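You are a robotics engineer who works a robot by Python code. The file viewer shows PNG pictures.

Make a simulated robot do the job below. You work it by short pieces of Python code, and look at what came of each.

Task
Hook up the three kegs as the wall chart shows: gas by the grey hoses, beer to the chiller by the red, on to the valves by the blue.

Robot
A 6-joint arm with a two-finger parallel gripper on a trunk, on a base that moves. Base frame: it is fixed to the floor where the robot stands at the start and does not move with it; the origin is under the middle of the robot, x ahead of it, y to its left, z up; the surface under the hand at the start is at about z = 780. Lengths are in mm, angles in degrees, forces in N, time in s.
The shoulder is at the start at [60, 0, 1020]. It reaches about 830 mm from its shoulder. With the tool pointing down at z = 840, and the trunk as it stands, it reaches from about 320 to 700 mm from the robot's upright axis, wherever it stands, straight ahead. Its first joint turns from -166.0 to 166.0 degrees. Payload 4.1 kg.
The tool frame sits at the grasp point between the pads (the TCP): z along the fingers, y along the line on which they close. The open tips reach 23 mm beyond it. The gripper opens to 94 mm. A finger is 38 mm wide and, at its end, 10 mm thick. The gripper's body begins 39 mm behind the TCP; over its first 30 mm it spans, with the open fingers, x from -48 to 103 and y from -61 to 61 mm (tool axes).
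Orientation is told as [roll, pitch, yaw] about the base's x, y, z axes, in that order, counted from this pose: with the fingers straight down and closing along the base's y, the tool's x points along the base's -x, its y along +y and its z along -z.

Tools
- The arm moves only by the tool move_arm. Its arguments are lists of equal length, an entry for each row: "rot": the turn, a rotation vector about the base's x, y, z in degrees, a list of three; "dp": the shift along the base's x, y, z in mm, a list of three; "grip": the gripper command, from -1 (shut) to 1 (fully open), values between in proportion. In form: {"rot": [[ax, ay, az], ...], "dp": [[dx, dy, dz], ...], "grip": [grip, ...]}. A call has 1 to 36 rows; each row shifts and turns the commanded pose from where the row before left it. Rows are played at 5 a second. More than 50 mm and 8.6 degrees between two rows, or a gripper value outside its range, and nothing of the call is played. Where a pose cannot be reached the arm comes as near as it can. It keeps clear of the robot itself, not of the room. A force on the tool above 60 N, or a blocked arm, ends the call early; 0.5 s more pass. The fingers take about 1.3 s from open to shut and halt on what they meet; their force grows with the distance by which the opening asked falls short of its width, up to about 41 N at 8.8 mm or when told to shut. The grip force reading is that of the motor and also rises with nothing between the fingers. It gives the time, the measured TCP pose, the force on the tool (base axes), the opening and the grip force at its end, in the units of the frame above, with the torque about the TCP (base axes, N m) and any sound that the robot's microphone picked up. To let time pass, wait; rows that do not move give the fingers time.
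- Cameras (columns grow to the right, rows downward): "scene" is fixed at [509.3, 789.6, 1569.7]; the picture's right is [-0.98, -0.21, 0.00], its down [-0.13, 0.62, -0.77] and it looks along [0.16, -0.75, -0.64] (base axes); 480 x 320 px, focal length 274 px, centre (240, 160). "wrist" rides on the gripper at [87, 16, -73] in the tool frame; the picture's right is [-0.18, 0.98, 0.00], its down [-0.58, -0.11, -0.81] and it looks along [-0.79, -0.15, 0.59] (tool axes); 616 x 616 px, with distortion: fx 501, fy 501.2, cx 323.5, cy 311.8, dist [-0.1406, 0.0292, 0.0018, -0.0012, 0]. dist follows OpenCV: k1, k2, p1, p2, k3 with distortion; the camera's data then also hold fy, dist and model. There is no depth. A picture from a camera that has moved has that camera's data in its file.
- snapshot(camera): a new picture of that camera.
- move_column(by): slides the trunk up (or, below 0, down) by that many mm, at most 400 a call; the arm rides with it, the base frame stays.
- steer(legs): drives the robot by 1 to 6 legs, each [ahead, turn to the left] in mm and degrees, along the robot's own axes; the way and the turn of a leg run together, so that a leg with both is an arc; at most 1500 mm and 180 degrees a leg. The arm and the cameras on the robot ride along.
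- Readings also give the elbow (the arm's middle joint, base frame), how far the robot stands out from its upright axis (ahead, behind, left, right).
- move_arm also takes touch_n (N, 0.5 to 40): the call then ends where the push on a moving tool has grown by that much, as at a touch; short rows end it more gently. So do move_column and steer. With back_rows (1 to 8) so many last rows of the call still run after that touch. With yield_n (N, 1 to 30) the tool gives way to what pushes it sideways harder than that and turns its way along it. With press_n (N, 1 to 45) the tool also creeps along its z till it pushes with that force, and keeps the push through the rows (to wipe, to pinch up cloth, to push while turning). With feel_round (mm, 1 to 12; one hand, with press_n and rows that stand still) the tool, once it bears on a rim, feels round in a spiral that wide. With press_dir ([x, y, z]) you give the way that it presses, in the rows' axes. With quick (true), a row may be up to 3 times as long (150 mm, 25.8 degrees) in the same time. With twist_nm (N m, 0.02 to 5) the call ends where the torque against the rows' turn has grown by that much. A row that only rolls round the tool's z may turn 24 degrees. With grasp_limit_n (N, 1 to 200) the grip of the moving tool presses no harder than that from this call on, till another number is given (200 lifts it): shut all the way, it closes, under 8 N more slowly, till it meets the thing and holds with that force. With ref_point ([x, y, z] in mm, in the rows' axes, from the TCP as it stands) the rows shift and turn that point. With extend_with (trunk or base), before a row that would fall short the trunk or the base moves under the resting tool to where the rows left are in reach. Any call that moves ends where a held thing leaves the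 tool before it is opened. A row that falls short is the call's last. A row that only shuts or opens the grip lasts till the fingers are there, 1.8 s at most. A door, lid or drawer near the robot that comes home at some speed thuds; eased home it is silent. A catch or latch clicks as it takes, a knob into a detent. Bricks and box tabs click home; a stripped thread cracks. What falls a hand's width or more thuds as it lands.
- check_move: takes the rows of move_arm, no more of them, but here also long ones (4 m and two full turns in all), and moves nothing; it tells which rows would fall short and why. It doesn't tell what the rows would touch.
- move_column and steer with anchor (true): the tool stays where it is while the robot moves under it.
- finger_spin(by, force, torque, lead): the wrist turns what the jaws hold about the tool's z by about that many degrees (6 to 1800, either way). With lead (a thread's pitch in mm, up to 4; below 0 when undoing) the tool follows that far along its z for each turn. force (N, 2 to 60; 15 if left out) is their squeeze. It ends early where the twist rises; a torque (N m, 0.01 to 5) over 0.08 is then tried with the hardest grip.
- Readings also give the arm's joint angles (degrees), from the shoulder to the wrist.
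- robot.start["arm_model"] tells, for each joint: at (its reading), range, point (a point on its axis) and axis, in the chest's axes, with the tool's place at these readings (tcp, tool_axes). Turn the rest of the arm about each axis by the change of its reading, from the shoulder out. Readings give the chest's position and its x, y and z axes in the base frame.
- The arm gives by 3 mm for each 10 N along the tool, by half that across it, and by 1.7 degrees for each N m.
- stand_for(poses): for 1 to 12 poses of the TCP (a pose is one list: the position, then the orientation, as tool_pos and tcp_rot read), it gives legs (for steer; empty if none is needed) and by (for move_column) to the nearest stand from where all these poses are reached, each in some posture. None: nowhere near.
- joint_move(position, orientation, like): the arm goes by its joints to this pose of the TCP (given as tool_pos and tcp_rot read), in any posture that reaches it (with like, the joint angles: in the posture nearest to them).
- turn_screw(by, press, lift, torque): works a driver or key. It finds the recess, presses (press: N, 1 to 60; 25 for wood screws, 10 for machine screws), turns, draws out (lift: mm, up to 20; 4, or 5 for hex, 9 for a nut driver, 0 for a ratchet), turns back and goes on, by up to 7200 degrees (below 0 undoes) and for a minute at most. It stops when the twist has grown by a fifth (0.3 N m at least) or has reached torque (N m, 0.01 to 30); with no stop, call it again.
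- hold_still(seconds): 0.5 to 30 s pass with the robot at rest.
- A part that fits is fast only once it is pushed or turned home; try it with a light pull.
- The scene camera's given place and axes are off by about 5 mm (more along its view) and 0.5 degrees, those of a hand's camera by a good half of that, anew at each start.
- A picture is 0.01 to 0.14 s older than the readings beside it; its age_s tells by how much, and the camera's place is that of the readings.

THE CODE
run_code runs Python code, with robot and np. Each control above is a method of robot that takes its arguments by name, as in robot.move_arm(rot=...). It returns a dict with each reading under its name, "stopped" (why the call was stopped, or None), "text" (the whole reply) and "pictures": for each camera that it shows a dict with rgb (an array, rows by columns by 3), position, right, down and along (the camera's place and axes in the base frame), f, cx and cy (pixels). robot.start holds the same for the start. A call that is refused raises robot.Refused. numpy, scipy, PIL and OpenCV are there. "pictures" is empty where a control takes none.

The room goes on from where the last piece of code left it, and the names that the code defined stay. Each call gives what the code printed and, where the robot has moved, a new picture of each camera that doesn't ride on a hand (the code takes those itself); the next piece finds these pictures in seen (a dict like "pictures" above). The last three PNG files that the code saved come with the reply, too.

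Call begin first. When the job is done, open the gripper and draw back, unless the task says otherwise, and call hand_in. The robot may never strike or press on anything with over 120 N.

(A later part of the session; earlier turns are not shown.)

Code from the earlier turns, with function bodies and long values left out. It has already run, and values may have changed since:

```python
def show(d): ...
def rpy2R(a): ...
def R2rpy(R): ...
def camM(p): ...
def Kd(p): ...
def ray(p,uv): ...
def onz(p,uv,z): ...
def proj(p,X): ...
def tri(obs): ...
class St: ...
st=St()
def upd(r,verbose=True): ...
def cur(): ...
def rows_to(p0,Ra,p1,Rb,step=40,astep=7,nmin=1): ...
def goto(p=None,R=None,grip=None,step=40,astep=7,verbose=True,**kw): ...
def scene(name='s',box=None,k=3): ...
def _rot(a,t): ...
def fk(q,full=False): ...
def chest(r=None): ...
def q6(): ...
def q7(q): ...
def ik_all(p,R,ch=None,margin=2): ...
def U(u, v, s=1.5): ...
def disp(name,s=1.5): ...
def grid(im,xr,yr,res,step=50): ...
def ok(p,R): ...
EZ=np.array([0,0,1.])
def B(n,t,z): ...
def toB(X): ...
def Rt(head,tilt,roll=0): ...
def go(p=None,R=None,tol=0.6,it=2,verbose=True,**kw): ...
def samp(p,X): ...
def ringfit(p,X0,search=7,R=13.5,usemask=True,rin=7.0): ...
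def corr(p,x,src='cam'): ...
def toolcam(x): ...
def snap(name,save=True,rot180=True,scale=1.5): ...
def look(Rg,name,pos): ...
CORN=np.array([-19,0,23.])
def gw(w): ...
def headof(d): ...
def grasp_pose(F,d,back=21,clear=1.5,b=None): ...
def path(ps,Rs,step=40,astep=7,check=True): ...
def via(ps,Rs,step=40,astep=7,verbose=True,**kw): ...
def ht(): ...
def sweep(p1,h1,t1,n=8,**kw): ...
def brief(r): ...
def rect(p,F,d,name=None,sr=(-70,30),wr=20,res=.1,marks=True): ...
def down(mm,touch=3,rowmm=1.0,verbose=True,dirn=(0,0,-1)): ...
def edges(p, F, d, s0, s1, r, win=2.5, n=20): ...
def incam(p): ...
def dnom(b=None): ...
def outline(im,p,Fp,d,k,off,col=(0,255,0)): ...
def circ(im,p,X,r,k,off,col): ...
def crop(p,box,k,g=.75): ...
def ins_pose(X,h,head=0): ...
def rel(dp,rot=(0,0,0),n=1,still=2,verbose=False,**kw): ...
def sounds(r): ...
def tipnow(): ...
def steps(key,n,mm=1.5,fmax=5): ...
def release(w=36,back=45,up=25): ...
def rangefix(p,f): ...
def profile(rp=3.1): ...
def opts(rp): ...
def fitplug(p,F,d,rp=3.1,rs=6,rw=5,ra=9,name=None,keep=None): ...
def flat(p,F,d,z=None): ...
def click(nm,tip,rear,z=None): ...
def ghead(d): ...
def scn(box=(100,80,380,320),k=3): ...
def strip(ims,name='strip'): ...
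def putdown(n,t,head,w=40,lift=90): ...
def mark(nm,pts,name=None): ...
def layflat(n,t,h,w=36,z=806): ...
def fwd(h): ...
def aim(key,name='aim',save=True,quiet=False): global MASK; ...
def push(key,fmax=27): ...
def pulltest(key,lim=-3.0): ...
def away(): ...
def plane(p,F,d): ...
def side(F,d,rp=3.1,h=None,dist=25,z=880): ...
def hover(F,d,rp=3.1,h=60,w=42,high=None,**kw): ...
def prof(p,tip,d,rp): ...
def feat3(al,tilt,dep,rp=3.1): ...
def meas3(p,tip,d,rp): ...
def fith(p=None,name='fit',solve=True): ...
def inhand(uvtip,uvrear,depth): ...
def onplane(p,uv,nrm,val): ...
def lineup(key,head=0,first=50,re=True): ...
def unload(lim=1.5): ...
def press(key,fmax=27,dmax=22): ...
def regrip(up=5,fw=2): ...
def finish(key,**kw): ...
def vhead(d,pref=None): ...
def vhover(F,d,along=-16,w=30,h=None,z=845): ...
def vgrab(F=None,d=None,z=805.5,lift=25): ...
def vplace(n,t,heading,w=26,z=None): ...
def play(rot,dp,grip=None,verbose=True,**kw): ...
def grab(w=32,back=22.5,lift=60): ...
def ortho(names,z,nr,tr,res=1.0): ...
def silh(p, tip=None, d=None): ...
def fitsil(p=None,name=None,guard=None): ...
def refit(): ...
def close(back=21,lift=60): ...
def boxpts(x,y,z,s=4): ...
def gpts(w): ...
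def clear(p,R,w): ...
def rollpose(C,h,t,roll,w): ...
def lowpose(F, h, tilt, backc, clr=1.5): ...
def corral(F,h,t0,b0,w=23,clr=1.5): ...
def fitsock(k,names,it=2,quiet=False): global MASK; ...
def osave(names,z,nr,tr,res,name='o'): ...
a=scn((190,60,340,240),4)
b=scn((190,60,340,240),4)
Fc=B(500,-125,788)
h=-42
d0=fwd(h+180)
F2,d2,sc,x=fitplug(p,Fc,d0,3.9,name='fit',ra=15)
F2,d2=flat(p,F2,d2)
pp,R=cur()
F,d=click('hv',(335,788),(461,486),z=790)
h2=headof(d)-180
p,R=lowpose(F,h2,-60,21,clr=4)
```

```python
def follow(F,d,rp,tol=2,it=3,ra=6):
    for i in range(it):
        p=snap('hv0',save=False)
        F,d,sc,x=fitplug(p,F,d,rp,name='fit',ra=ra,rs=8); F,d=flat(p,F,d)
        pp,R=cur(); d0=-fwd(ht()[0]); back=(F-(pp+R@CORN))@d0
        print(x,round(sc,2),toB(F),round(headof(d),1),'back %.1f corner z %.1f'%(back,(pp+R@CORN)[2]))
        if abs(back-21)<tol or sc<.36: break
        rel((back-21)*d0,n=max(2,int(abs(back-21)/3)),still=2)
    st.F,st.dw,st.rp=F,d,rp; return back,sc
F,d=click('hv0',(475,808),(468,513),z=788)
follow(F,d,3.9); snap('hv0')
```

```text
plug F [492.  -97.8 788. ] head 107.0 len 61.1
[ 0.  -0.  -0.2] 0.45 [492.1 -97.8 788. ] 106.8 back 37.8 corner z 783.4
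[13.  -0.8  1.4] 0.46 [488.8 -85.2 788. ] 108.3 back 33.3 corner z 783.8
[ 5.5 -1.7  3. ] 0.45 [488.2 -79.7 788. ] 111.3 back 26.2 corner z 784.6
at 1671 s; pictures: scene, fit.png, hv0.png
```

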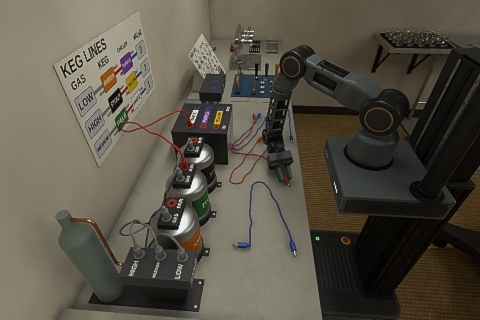

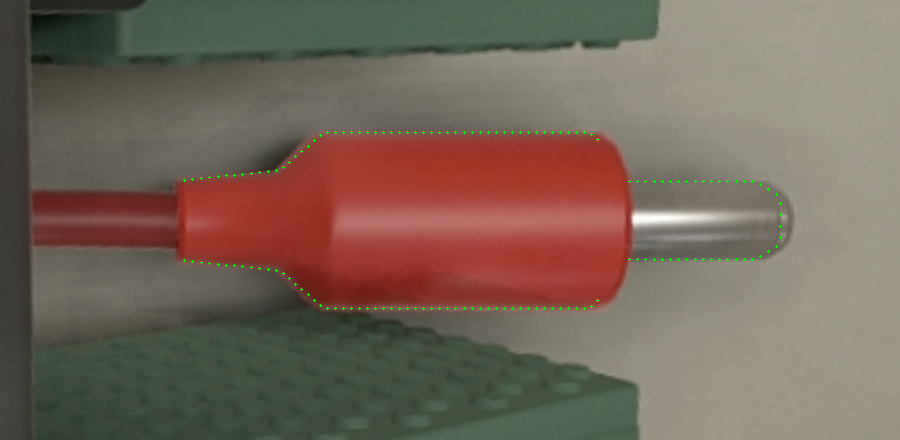

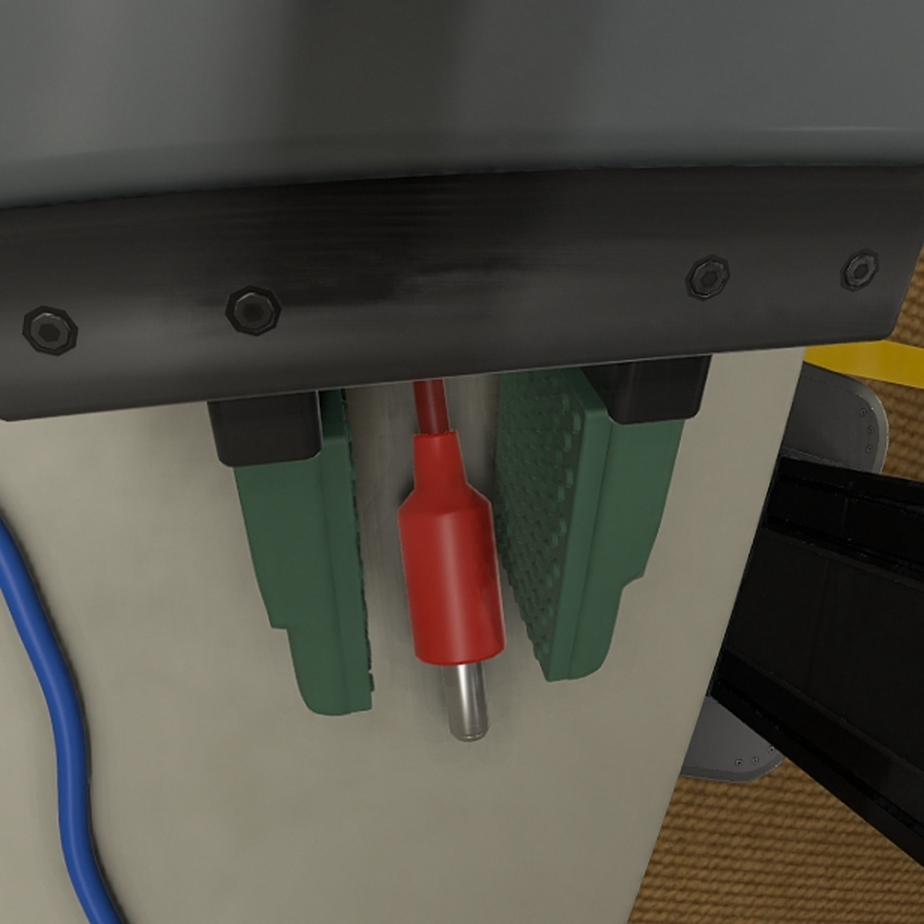

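```python
r=down(9,verbose=False); p,R=cur(); print('corner z',round((p+R@CORN)[2],1),r['wrist_force'])
back,sc=follow(st.F,st.dw,3.9,tol=3,it=1) 
if 777<(p+R@CORN)[2]<782.5: close(back if abs(back-21)<3 else 21,50)
```

```text
[stop] stopped in row 6: the force on the tool changed by as much a
corner z 779.8 [-0.6, -0.2, 0.2]
[-0.2  0.2  1.5] 0.45 [487.7 -80.  788. ] 112.8 back 21.0 corner z 779.8
width 16.3 [-0.04, -0.02, 0.08]
t 1676.9 pos [512.5, -40.4, 858.9] ht [-69.7 -60.1] F [-0.13, 0.21, -0.19] T [0.01, 0.03, 0.0] w 16.3 gf 41.5 q [34, 60, 110, 33, 68, 6]  
tilt 6.3  tip [14.1  0.9 51.9] along 41.6 side -0.8 q 0.70 1.17
at 1677 s; pictures: scene, fit.png
```

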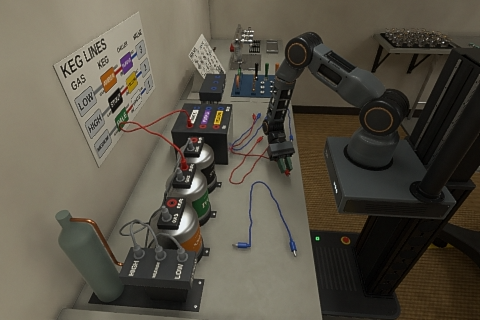

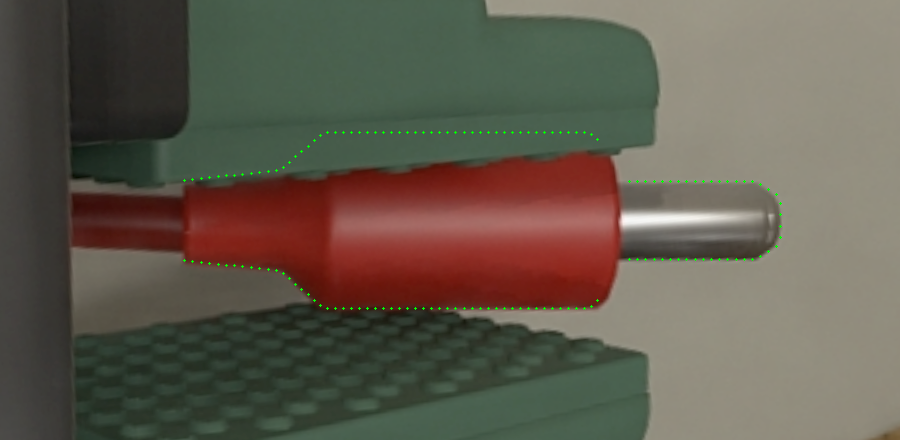

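```python
r=sweep(B(550,-220,1050),-55,-25,step=20,touch_n=3)
if not r['stopped']: r=sweep(B(580,-330,1280),-45,10,step=20,touch_n=3)
a=scn((170,10,340,240),4)
if not r['stopped']: r=sweep(B(580,-300,1450),-40,35,step=20,touch_n=3)
b=scn((170,10,340,240),4)
strip([a,b])
```

```text
B [ 550.9 -217.8 1050. ] t 1686.5 pos [575.4, -141.0, 1050.0] ht [-54.7 -24.9] F [0.16, -0.25, 0.21] T [0.0, 0.02, 0.01] w 16.3 gf 40.6 q [34, 24, 110, 9, 69, 15]  
B [ 580.8 -331.  1279.7] t 1697.7 pos [620.3, -249.1, 1279.7] ht [-45.4   9.7] F [0.38, -0.23, -0.45] T [0.06, 0.04, -0.01] w 16.3 gf 41.2 q [40, 8, 88, -1, 74, 5]  
B [ 579.8 -300.  1448.9] t 1705.7 pos [615.1, -218.5, 1448.9] ht [-39.8  35.2] F [0.08, -0.17, -0.48] T [0.02, 0.05, 0.01] w 16.3 gf 40.9 q [37, -5, 78, -2, 71, 3]
at 1707 s; pictures: scene, strip.png
```

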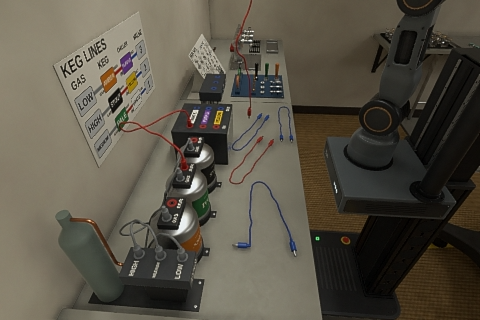

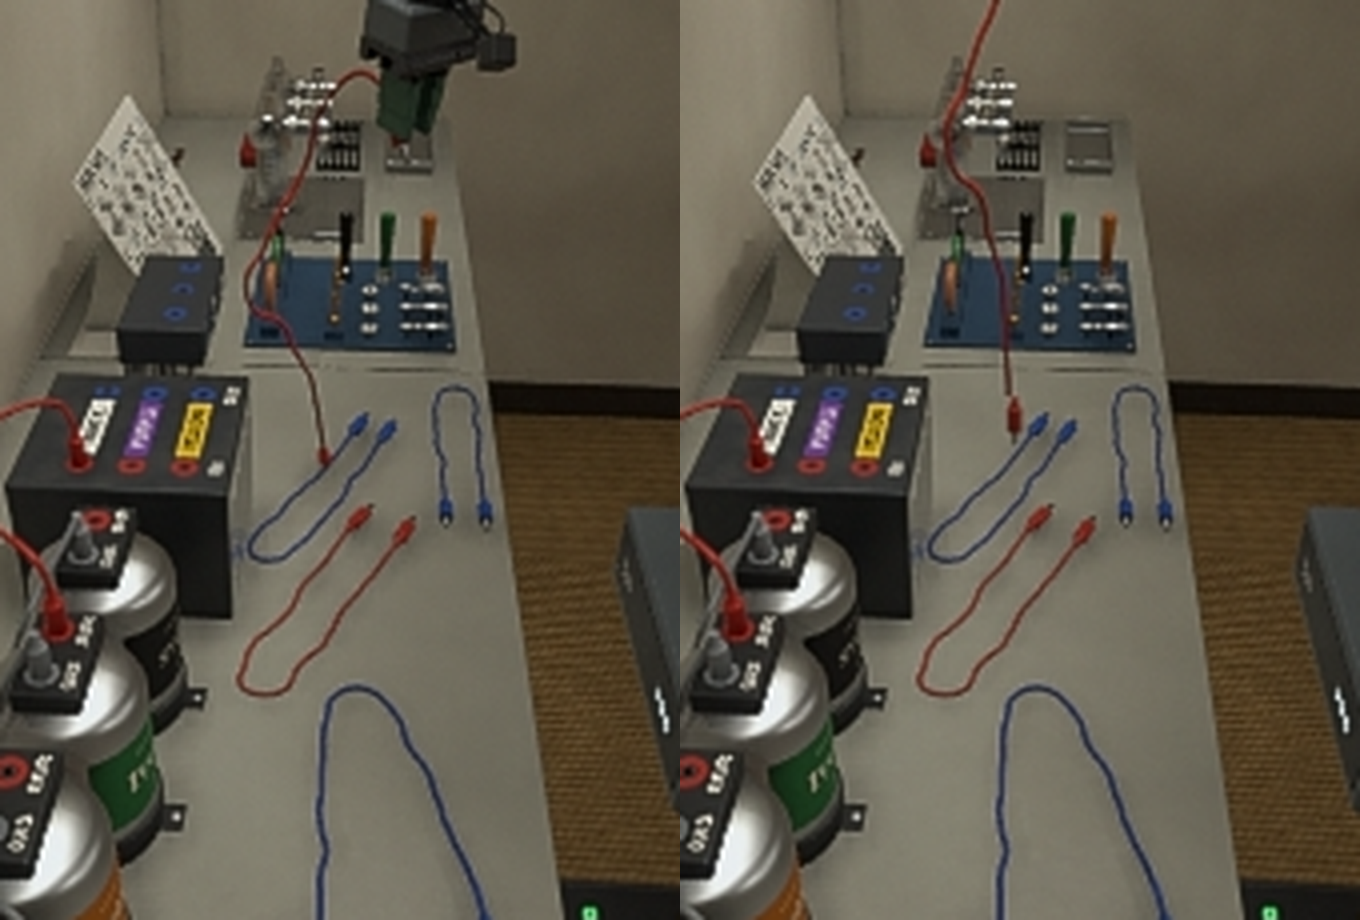

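```python
r=sweep(B(590,60,1450),-40,35,step=20,touch_n=3)
robot.hold_still(seconds=1.5)
a=scn((130,40,340,290),3)
if not r['stopped']: r=sweep(B(630,130,1290),-35,35,step=15,touch_n=3)
b=scn((130,40,340,290),3)
strip([a,b])
```

```text
B [ 591.9   60.1 1448.1] t 1723.7 pos [578.3, 139.9, 1448.1] ht [-39.9  34.9] F [-0.26, 0.18, -0.66] T [0.04, 0.04, 0.01] w 16.3 gf 40.7 q [-31, -6, 79, -33, 93, 65]  
B [ 629.3  127.5 1290.8] t 1733.2 pos [606.2, 211.7, 1290.8] ht [-34.9  35.1] F [0.34, 0.26, -0.73] T [0.02, 0.01, -0.02] w 16.3 gf 40.7 q [-36, 1, 100, -35, 70, 81]
at 1733 s; pictures: scene, strip.png
```

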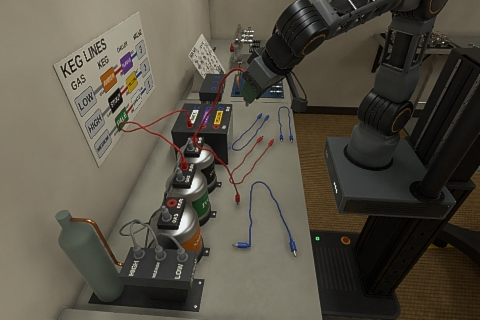

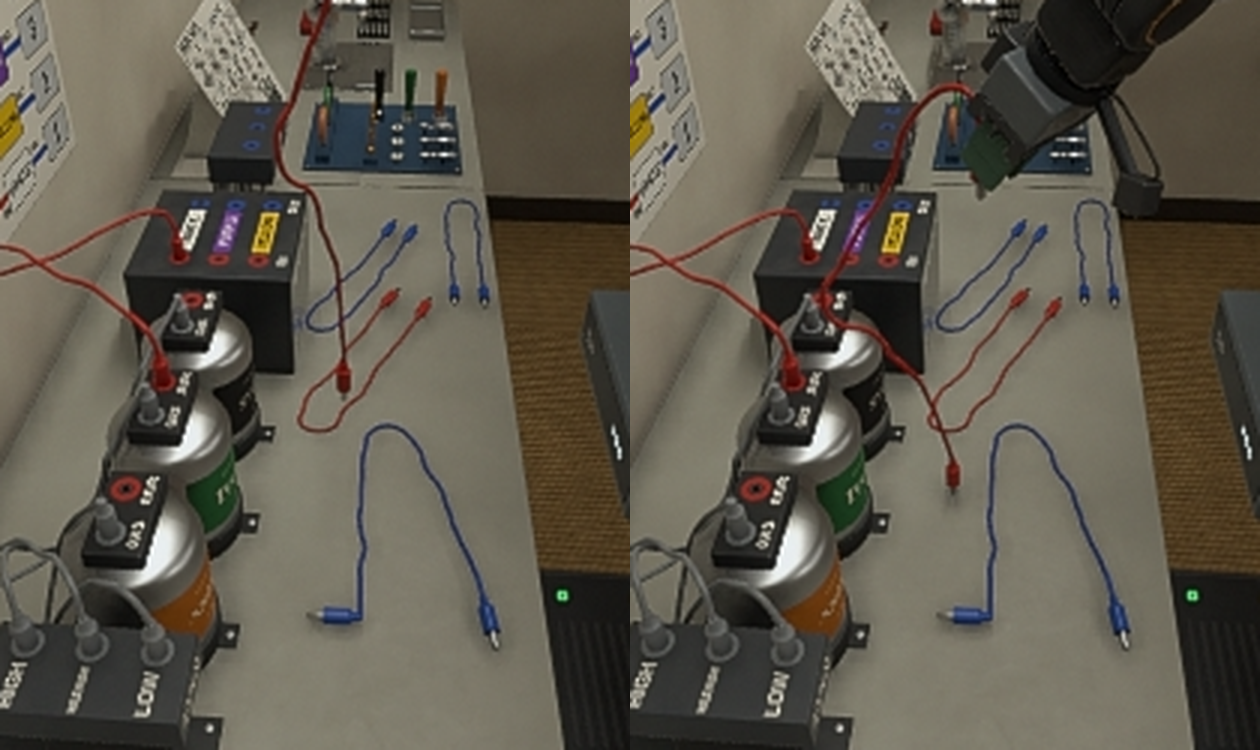

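```python
r=sweep(B(670,160,1170),-35,35,step=15,touch_n=3)
a=scn((130,80,340,290),3)
if not r['stopped']: r=sweep(B(780,215,1100),-30,35,step=15,touch_n=3)
b=scn((130,80,340,290),3)
strip([a,b])
```

```text
B [ 670.1  161.4 1170.3] t 1739.2 pos [642.0, 250.9, 1170.3] ht [-35.   34.9] F [0.11, 0.02, -0.29] T [0.06, 0.07, -0.01] w 16.3 gf 41.0 q [-37, 16, 102, -40, 57, 93]  
B [ 779.6  214.4 1099.9] t 1745.6 pos [743.3, 318.2, 1099.9] ht [-30.4  34.9] F [0.61, 0.19, -0.11] T [0.04, -0.01, -0.02] w 16.3 gf 41.3 q [-34, 40, 77, -40, 54, 86]
at 1746 s; pictures: scene, strip.png
```

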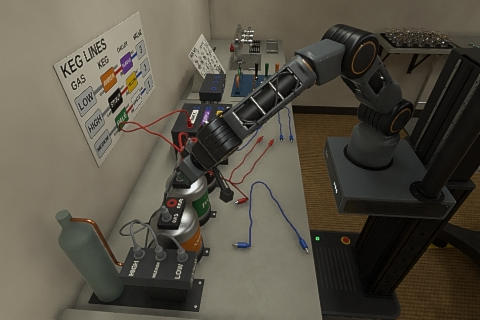

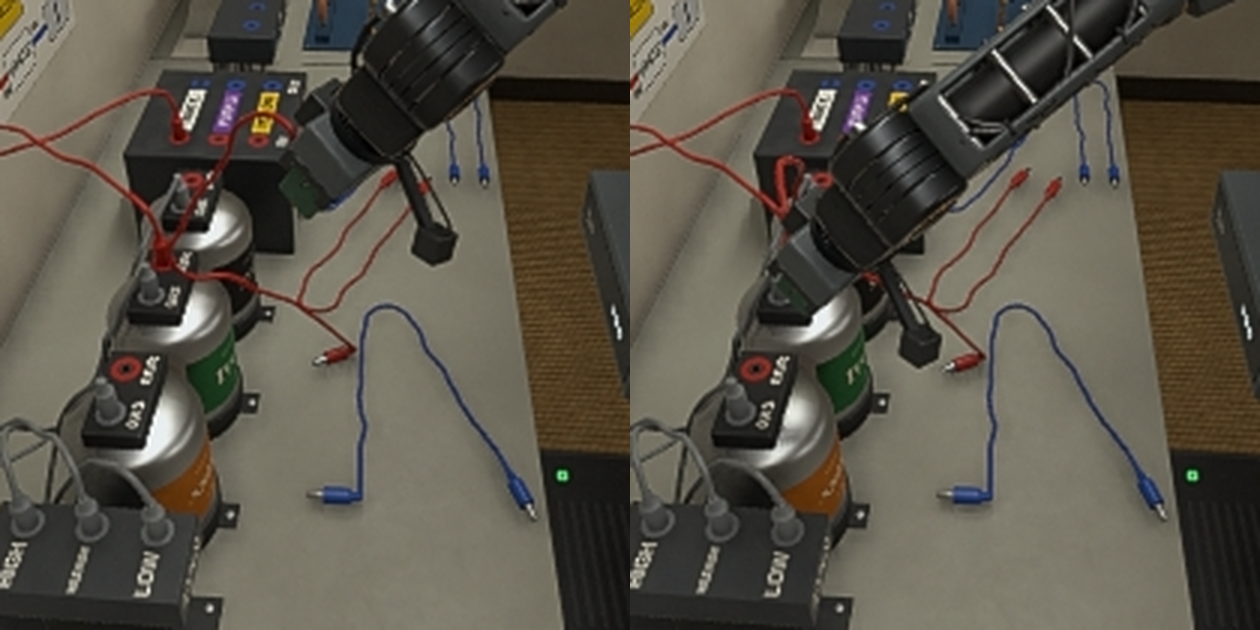

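```python
r=sweep(B(835,214,1085),-10,35,step=15,touch_n=3)
lineup('A_beer',head=-10)
scn((130,80,340,290),4).save('s.png')
```

```text
B [ 837.1  214.6 1084.6] t 1749.1 pos [800.2, 326.2, 1084.6] ht [-10.1  35.2] F [0.12, 0.05, 0.14] T [0.01, 0.01, 0.01] w 16.3 gf 41.6 q [-29, 45, 71, -34, 40, 60]  
tilt 6.8  tip [14.3  1.1 51.5] along 41.3 side -0.3 q 0.84 1.28
ring (array([848.8, 214.6, 979. ]), 'R 13.24 sc 0.82 n 72') tip-socket [ 0.3 -0.5 18.6] dir [0.1 0.1]
ring (array([849.6, 215. , 979.1]), 'R 13.25 sc 0.79 n 72') tip-socket [-0.6 -0.6 10.8] dir [-0.   0.1]
ring (array([849.4, 213.9, 979.3]), 'R 13.31 sc 0.77 n 72') tip-socket [0.1 1.  6.2] dir [0.1 0.1]
at 1754 s; pictures: scene, aim.png, s.png
```

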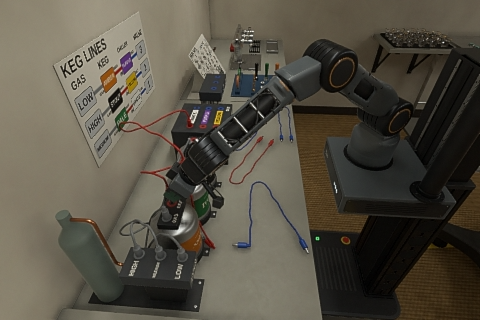

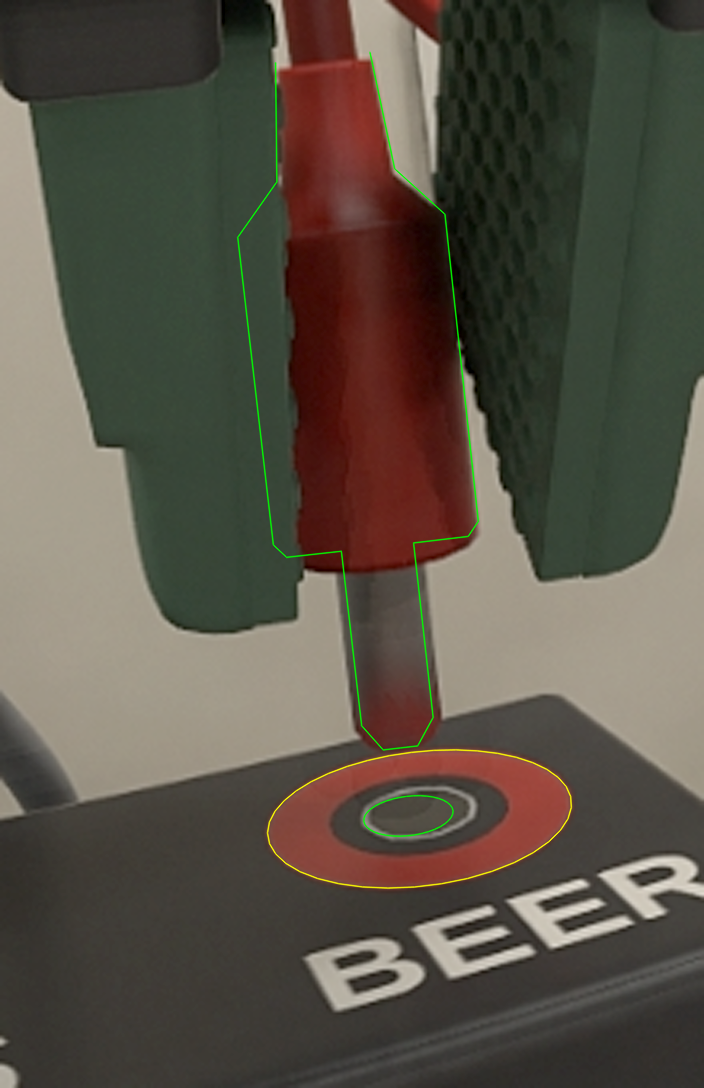

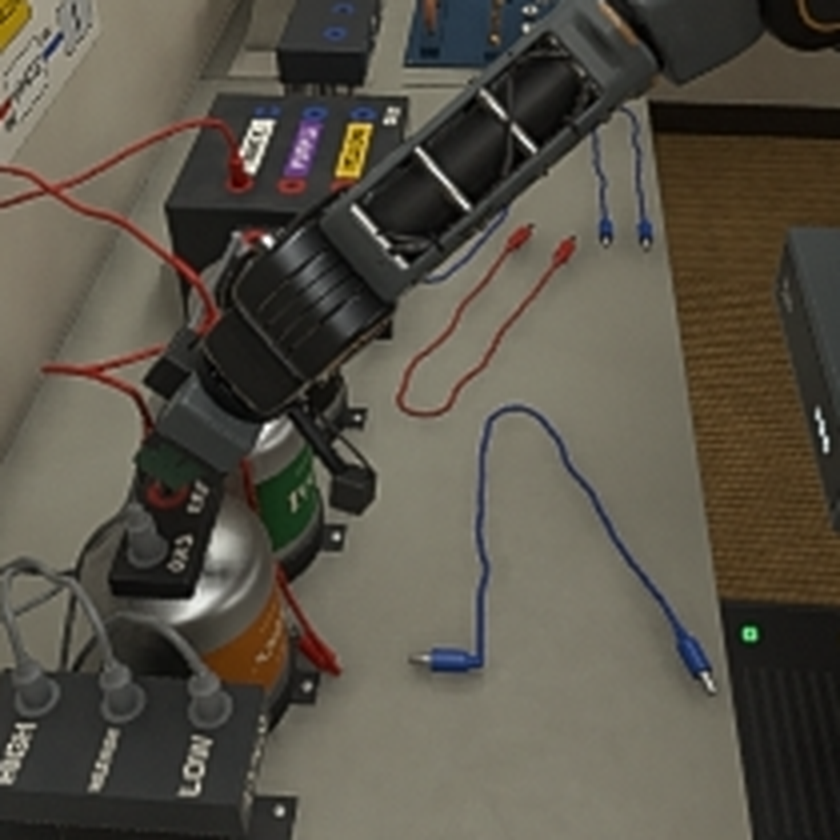

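```python
print(finish('A_beer')); scn((130,80,340,290),4).save('s.png')
```

```text
ring (array([848.2, 214.2, 978.1]), 'R 13.05 sc 0.67 n 66') tip-socket [0.1 0.1 3.9] dir [-0.   0.1]
-1.5:[0, 0, 0] -0.0:[0, 0, 0] 1.6:[-1, 0, 1] 4.7:[-2, -1, 0] 4.5:[-3, -2, 2] 5.5:[-1, 1, 3] 8.7:[-1, 1, 4] 10.8:[-1, 0, 3] 11.1:[-3, -1, 3] 13.1:[-1, -1, 5] 13.6:[-3, -2, 8] 12.3:[-1, 0, 9] 13.9:[-2, 0, 12] 14.2:[-2, 1, 13] 17.1:[-1, 0, 10]['heard: snap']
SNAP
home 17.1 [0.82, 0.2, 12.55] []
pull -0.0:5.7 -0.0:0.4 0.1:-1.3 0.0:-2.5 0.1:-5.5
t 1777.8 pos [746.7, 327.8, 1035.1] ht [-9.9 36.8] F [-0.29, 0.18, 0.09] T [0.0, -0.02, -0.01] w 35.4 gf 0.2 q [-33, 42, 87, -49, 32, 81]  
True
at 1778 s; pictures: scene, done.png, s.png
```

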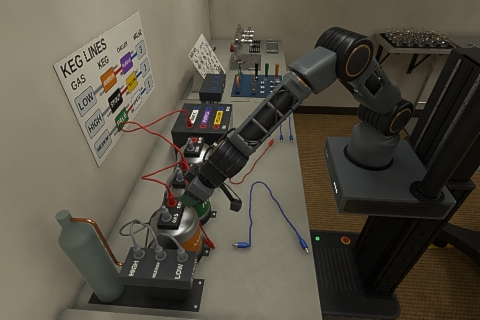

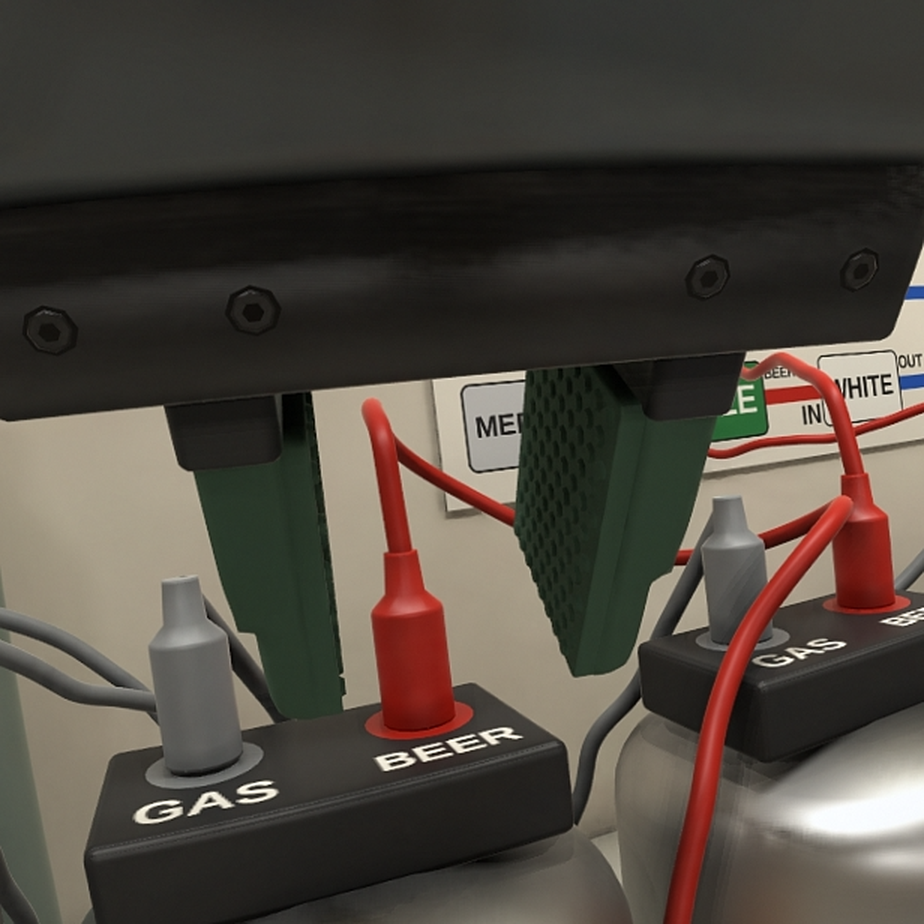

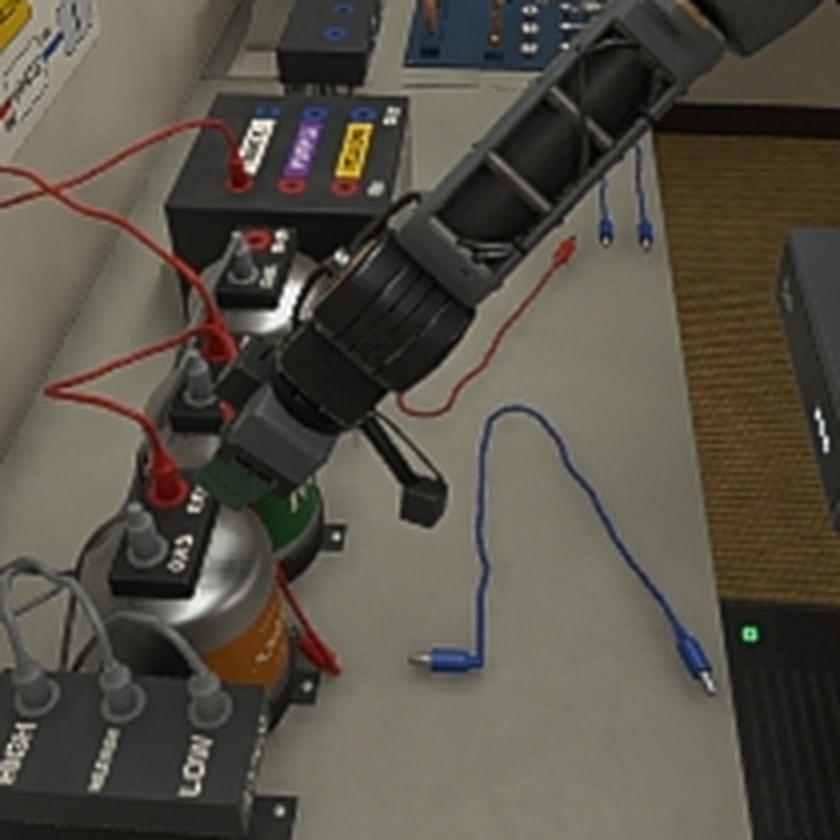

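```python
sweep(B(700,200,1060),0,15,step=25,grip=1,verbose=False)
sweep(B(665,200,985),0,-15,step=30,grip=1); snap('b1')
sweep(B(660,120,900),25,5,step=30,grip=1); snap('b2')
osave(['b1'],788,(600,860),(50,380),0.4)
```

```text
B [666.4 197.8 982.2] t 1782.1 pos [633.4, 286.4, 982.2] ht [ -0.4 -15.1] F [-0.01, -0.33, 0.01] T [-0.01, 0.03, -0.03] w 93.2 gf 0.1 q [-27, 46, 85, 8, 64, 23]  
B [658.8 121.1 901.6] t 1784.2 pos [636.3, 209.4, 901.6] ht [25.1  5.1] F [0.17, -0.53, -0.37] T [-0.01, 0.04, 0.02] w 93.2 gf 0.1 q [-21, 43, 109, 1, 24, -5]
at 1784 s; pictures: scene, b1.png, b2.png, o.png
```

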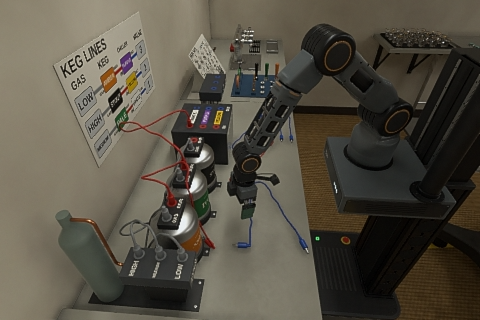

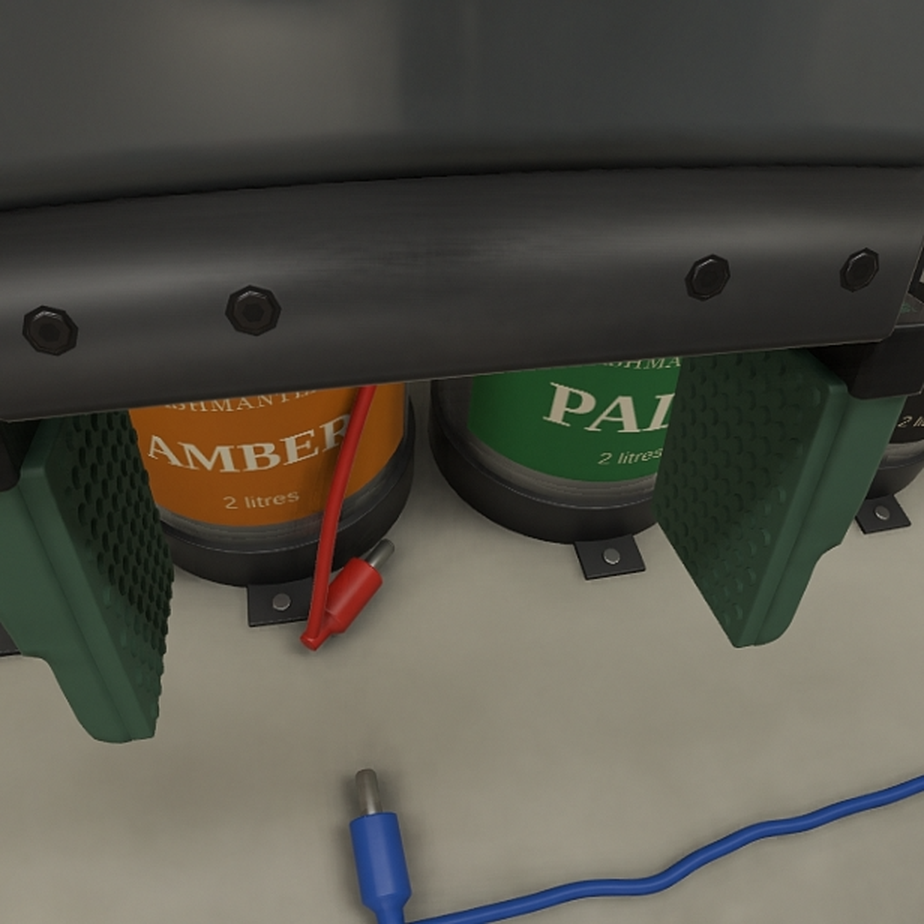

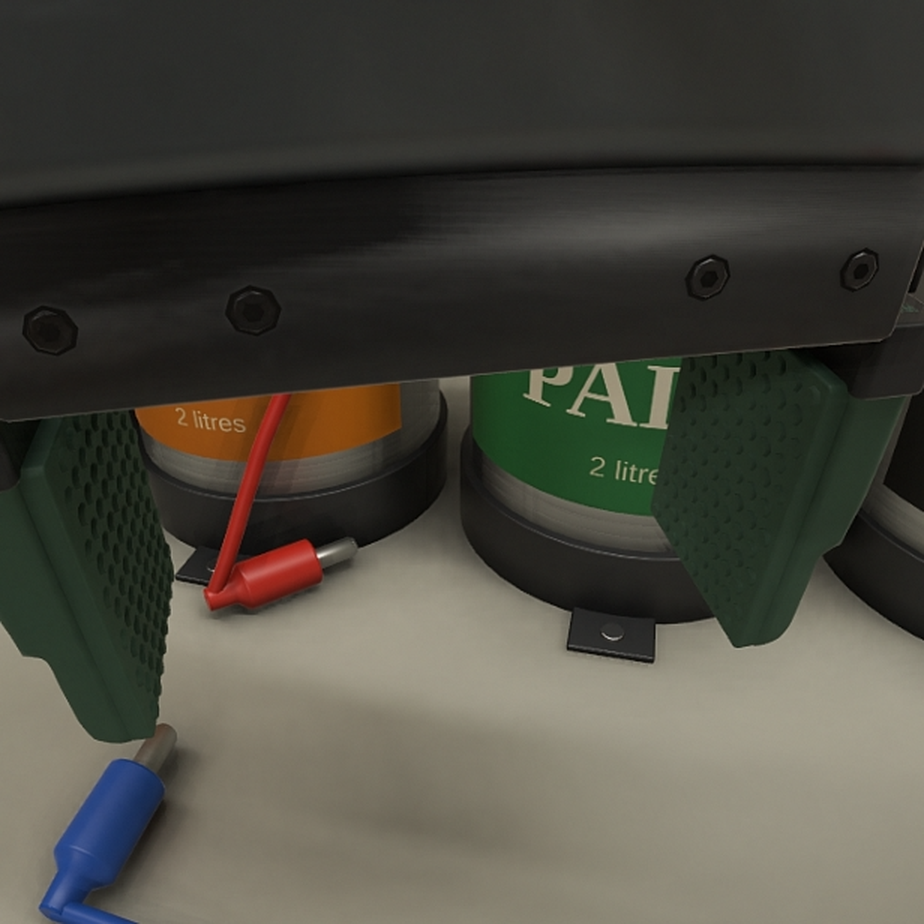

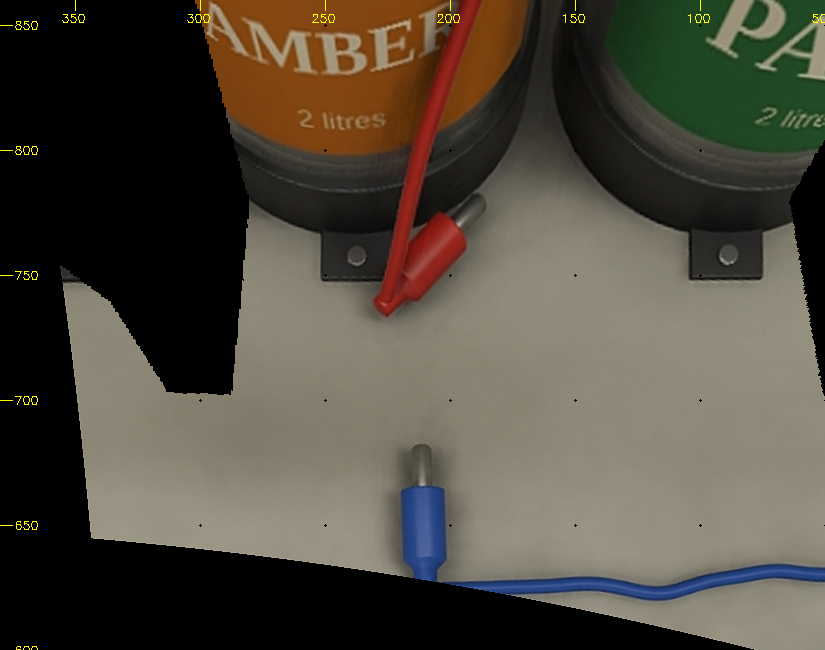

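```python
F,d=click('b1',(391,544),(308,645),z=789)
F_,d_=click('b2',(356,544),(208,604),z=789)
for h,b in [(138,28),(128,28),(120,28),(128,21)]:
    C=F-b*d; p,R=lowpose(C,h,-60,0,clr=3.5); print(h,b,clear(p,R,25),[np.round(q).astype(int).tolist() for q in ik_all(p,R)])
h=128; pg,Rg=lowpose(F-27*d,h,-60,0,clr=3.5)
sweep(B(640,220,960),70,-20,step=25,grip=gw(40),verbose=False)
sweep(pg+70*fwd(h)+[0,0,70],h,-60,step=25,grip=gw(26))
r=via([pg+20*fwd(h)+[0,0,25]],[Rg],step=8,touch_n=2)
snap('hv',save=False); mark('hv',[F+18*d,F,F-42*d]); scn((130,160,300,300),6).save('s.png')
```

```text
plug F [766.1 199.1 789. ] head -43.3 len 59.5
plug F [766.2 197.8 789. ] head -40.9 len 60.1
138 28 {'fing': (5, 4), 'body': (24, 9), 'cam': (40, 113), 'wrist': (90, 37)} [[-44, 82, 65, -76, 63, -38], [-44, 82, 65, 104, -63, 142]]
128 28 {'fing': (5, 4), 'body': (13, 9), 'cam': (39, 113), 'wrist': (79, 37)} [[-44, 86, 53, -66, 71, -43], [-44, 86, 53, 114, -71, 137]]
120 28 {'fing': (6, 4), 'body': (5, 9), 'cam': (37, 113), 'wrist': (69, 37)} [[-43, 92, 41, -59, 79, -46], [-43, 92, 41, 121, -79, 134]]
128 21 {'fing': (2, 4), 'body': (7, 9), 'cam': (34, 113), 'wrist': (73, 37)} [[-43, 87, 53, -66, 71, -43], [-43, 87, 53, 114, -71, 137]]
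B [693.7 282.7 884.1] t 1790.0 pos [648.9, 374.2, 884.1] ht [128.  -59.7] F [0.43, 0.23, 0.17] T [0.01, 0.01, -0.04] w 25.5 gf 0.1 q [-51, 76, 61, -60, 77, -44]  
B [731.7 239.5 838.5] t 1793.4 pos [692.4, 336.6, 838.5] ht [127.7 -60.1] F [0.06, -0.18, -0.13] T [-0.02, 0.02, 0.0] w 25.5 gf 0.1 q [-46, 82, 56, -64, 73, -44]
at 1793 s; pictures: scene, hv.png, s.png
```

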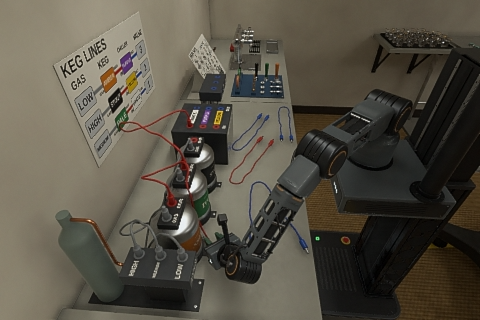

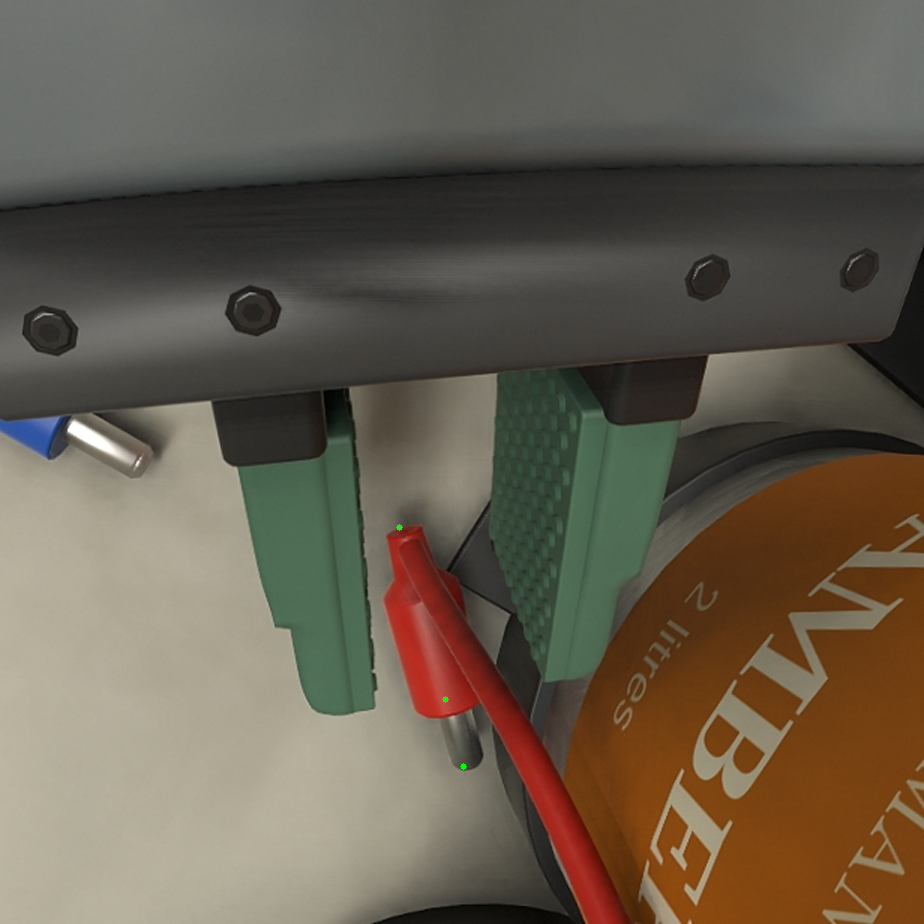

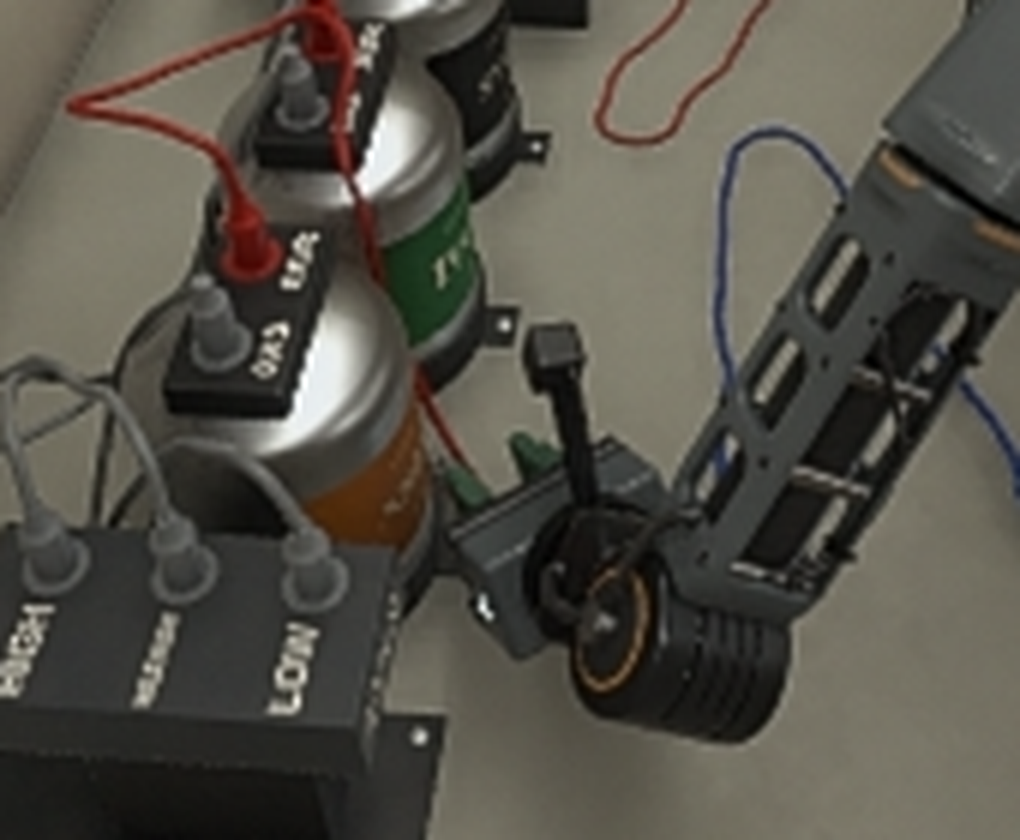

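```python
r=via([pg+[0,0,12]],[Rg],step=4,touch_n=2)
if not r['stopped']: r=via([pg],[Rg],step=1.5,touch_n=2)
p,R=cur(); print('corner z',(p+R@CORN)[2]); snap('hv')
```

```text
B [739.1 227.2 822.6] t 1795.3 pos [701.4, 325.4, 822.6] ht [128.3 -59.7] F [0.34, 0.12, -0.57] T [0.04, 0.02, 0.03] w 25.5 gf 0.0 q [-44, 84, 56, -66, 71, -43]  
B [739.6 226.7 810.8] t 1797.4 pos [702.0, 325.0, 810.8] ht [128.2 -60.6] F [-0.08, 0.34, 1.4] T [0.04, -0.01, 0.0] w 25.5 gf 0.1 q [-44, 86, 54, -66, 71, -42]  
corner z 782.9564264040666
at 1797 s; pictures: scene, hv.png
```

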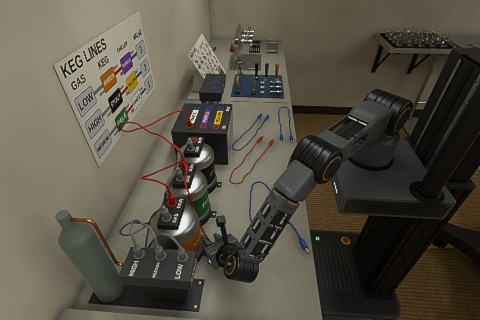

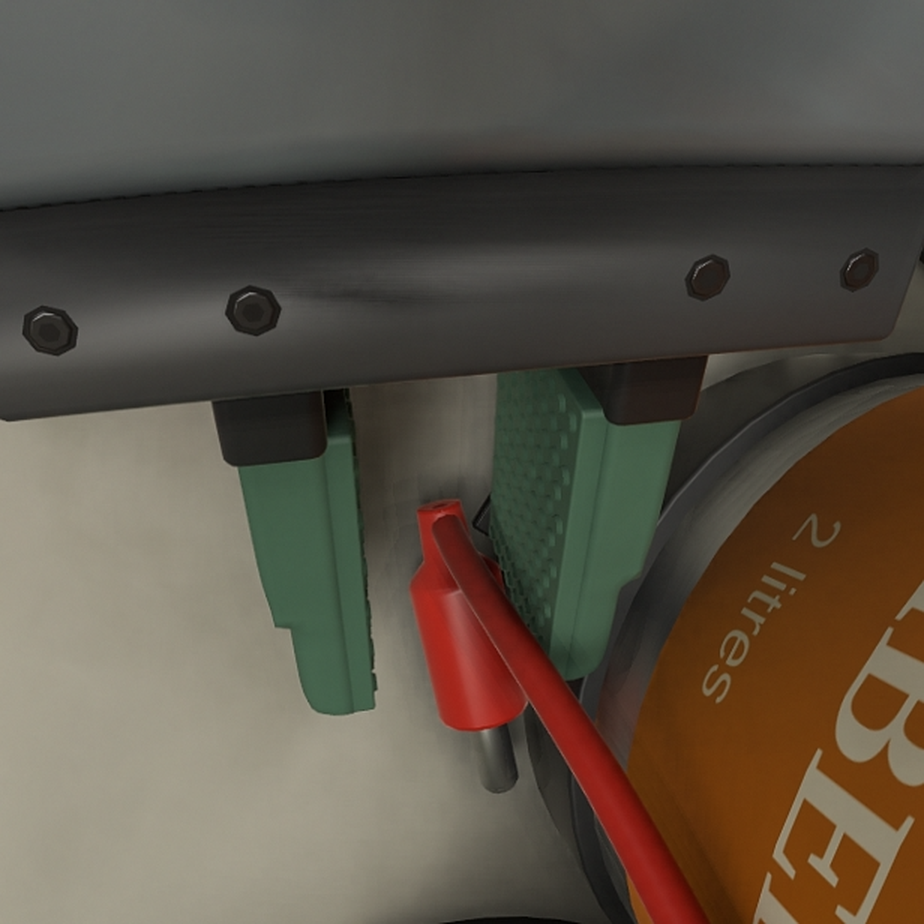

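```python
d0=-fwd(128); side=fwd(218)
rel([0,0,1],grip=gw(22),still=3)
r=via([cur()[0]+9*d0+1.5*side],[Rg],step=1.5,touch_n=2)
snap('hv0')
r=rel([0,0,0],grip=-1,still=4,verbose=True)
r=rel(10*side+8*EZ-5*d0,n=3,verbose=True); snap('hv')
```

```text
B [743.6 218.3 811.2] t 1800.3 pos [707.1, 317.2, 811.2] ht [127.9 -60.1] F [0.34, 0.06, -0.21] T [0.02, 0.01, -0.01] w 21.4 gf 0.1 q [-43, 86, 54, -67, 70, -42]  
t 1802.1 pos [707.3, 317.5, 811.5] ht [128.  -59.8] F [0.17, -0.14, 0.48] T [0.01, -0.01, 0.01] w 8.1 gf 41.0 q [-43, 86, 54, -66, 70, -43]  
t 1803.2 pos [696.7, 313.6, 818.8] ht [128.  -59.7] F [0.28, -0.41, -0.44] T [-0.01, 0.05, 0.03] w 8.1 gf 40.5 q [-43, 83, 60, -67, 70, -41]
at 1803 s; pictures: scene, hv0.png, hv.png
```

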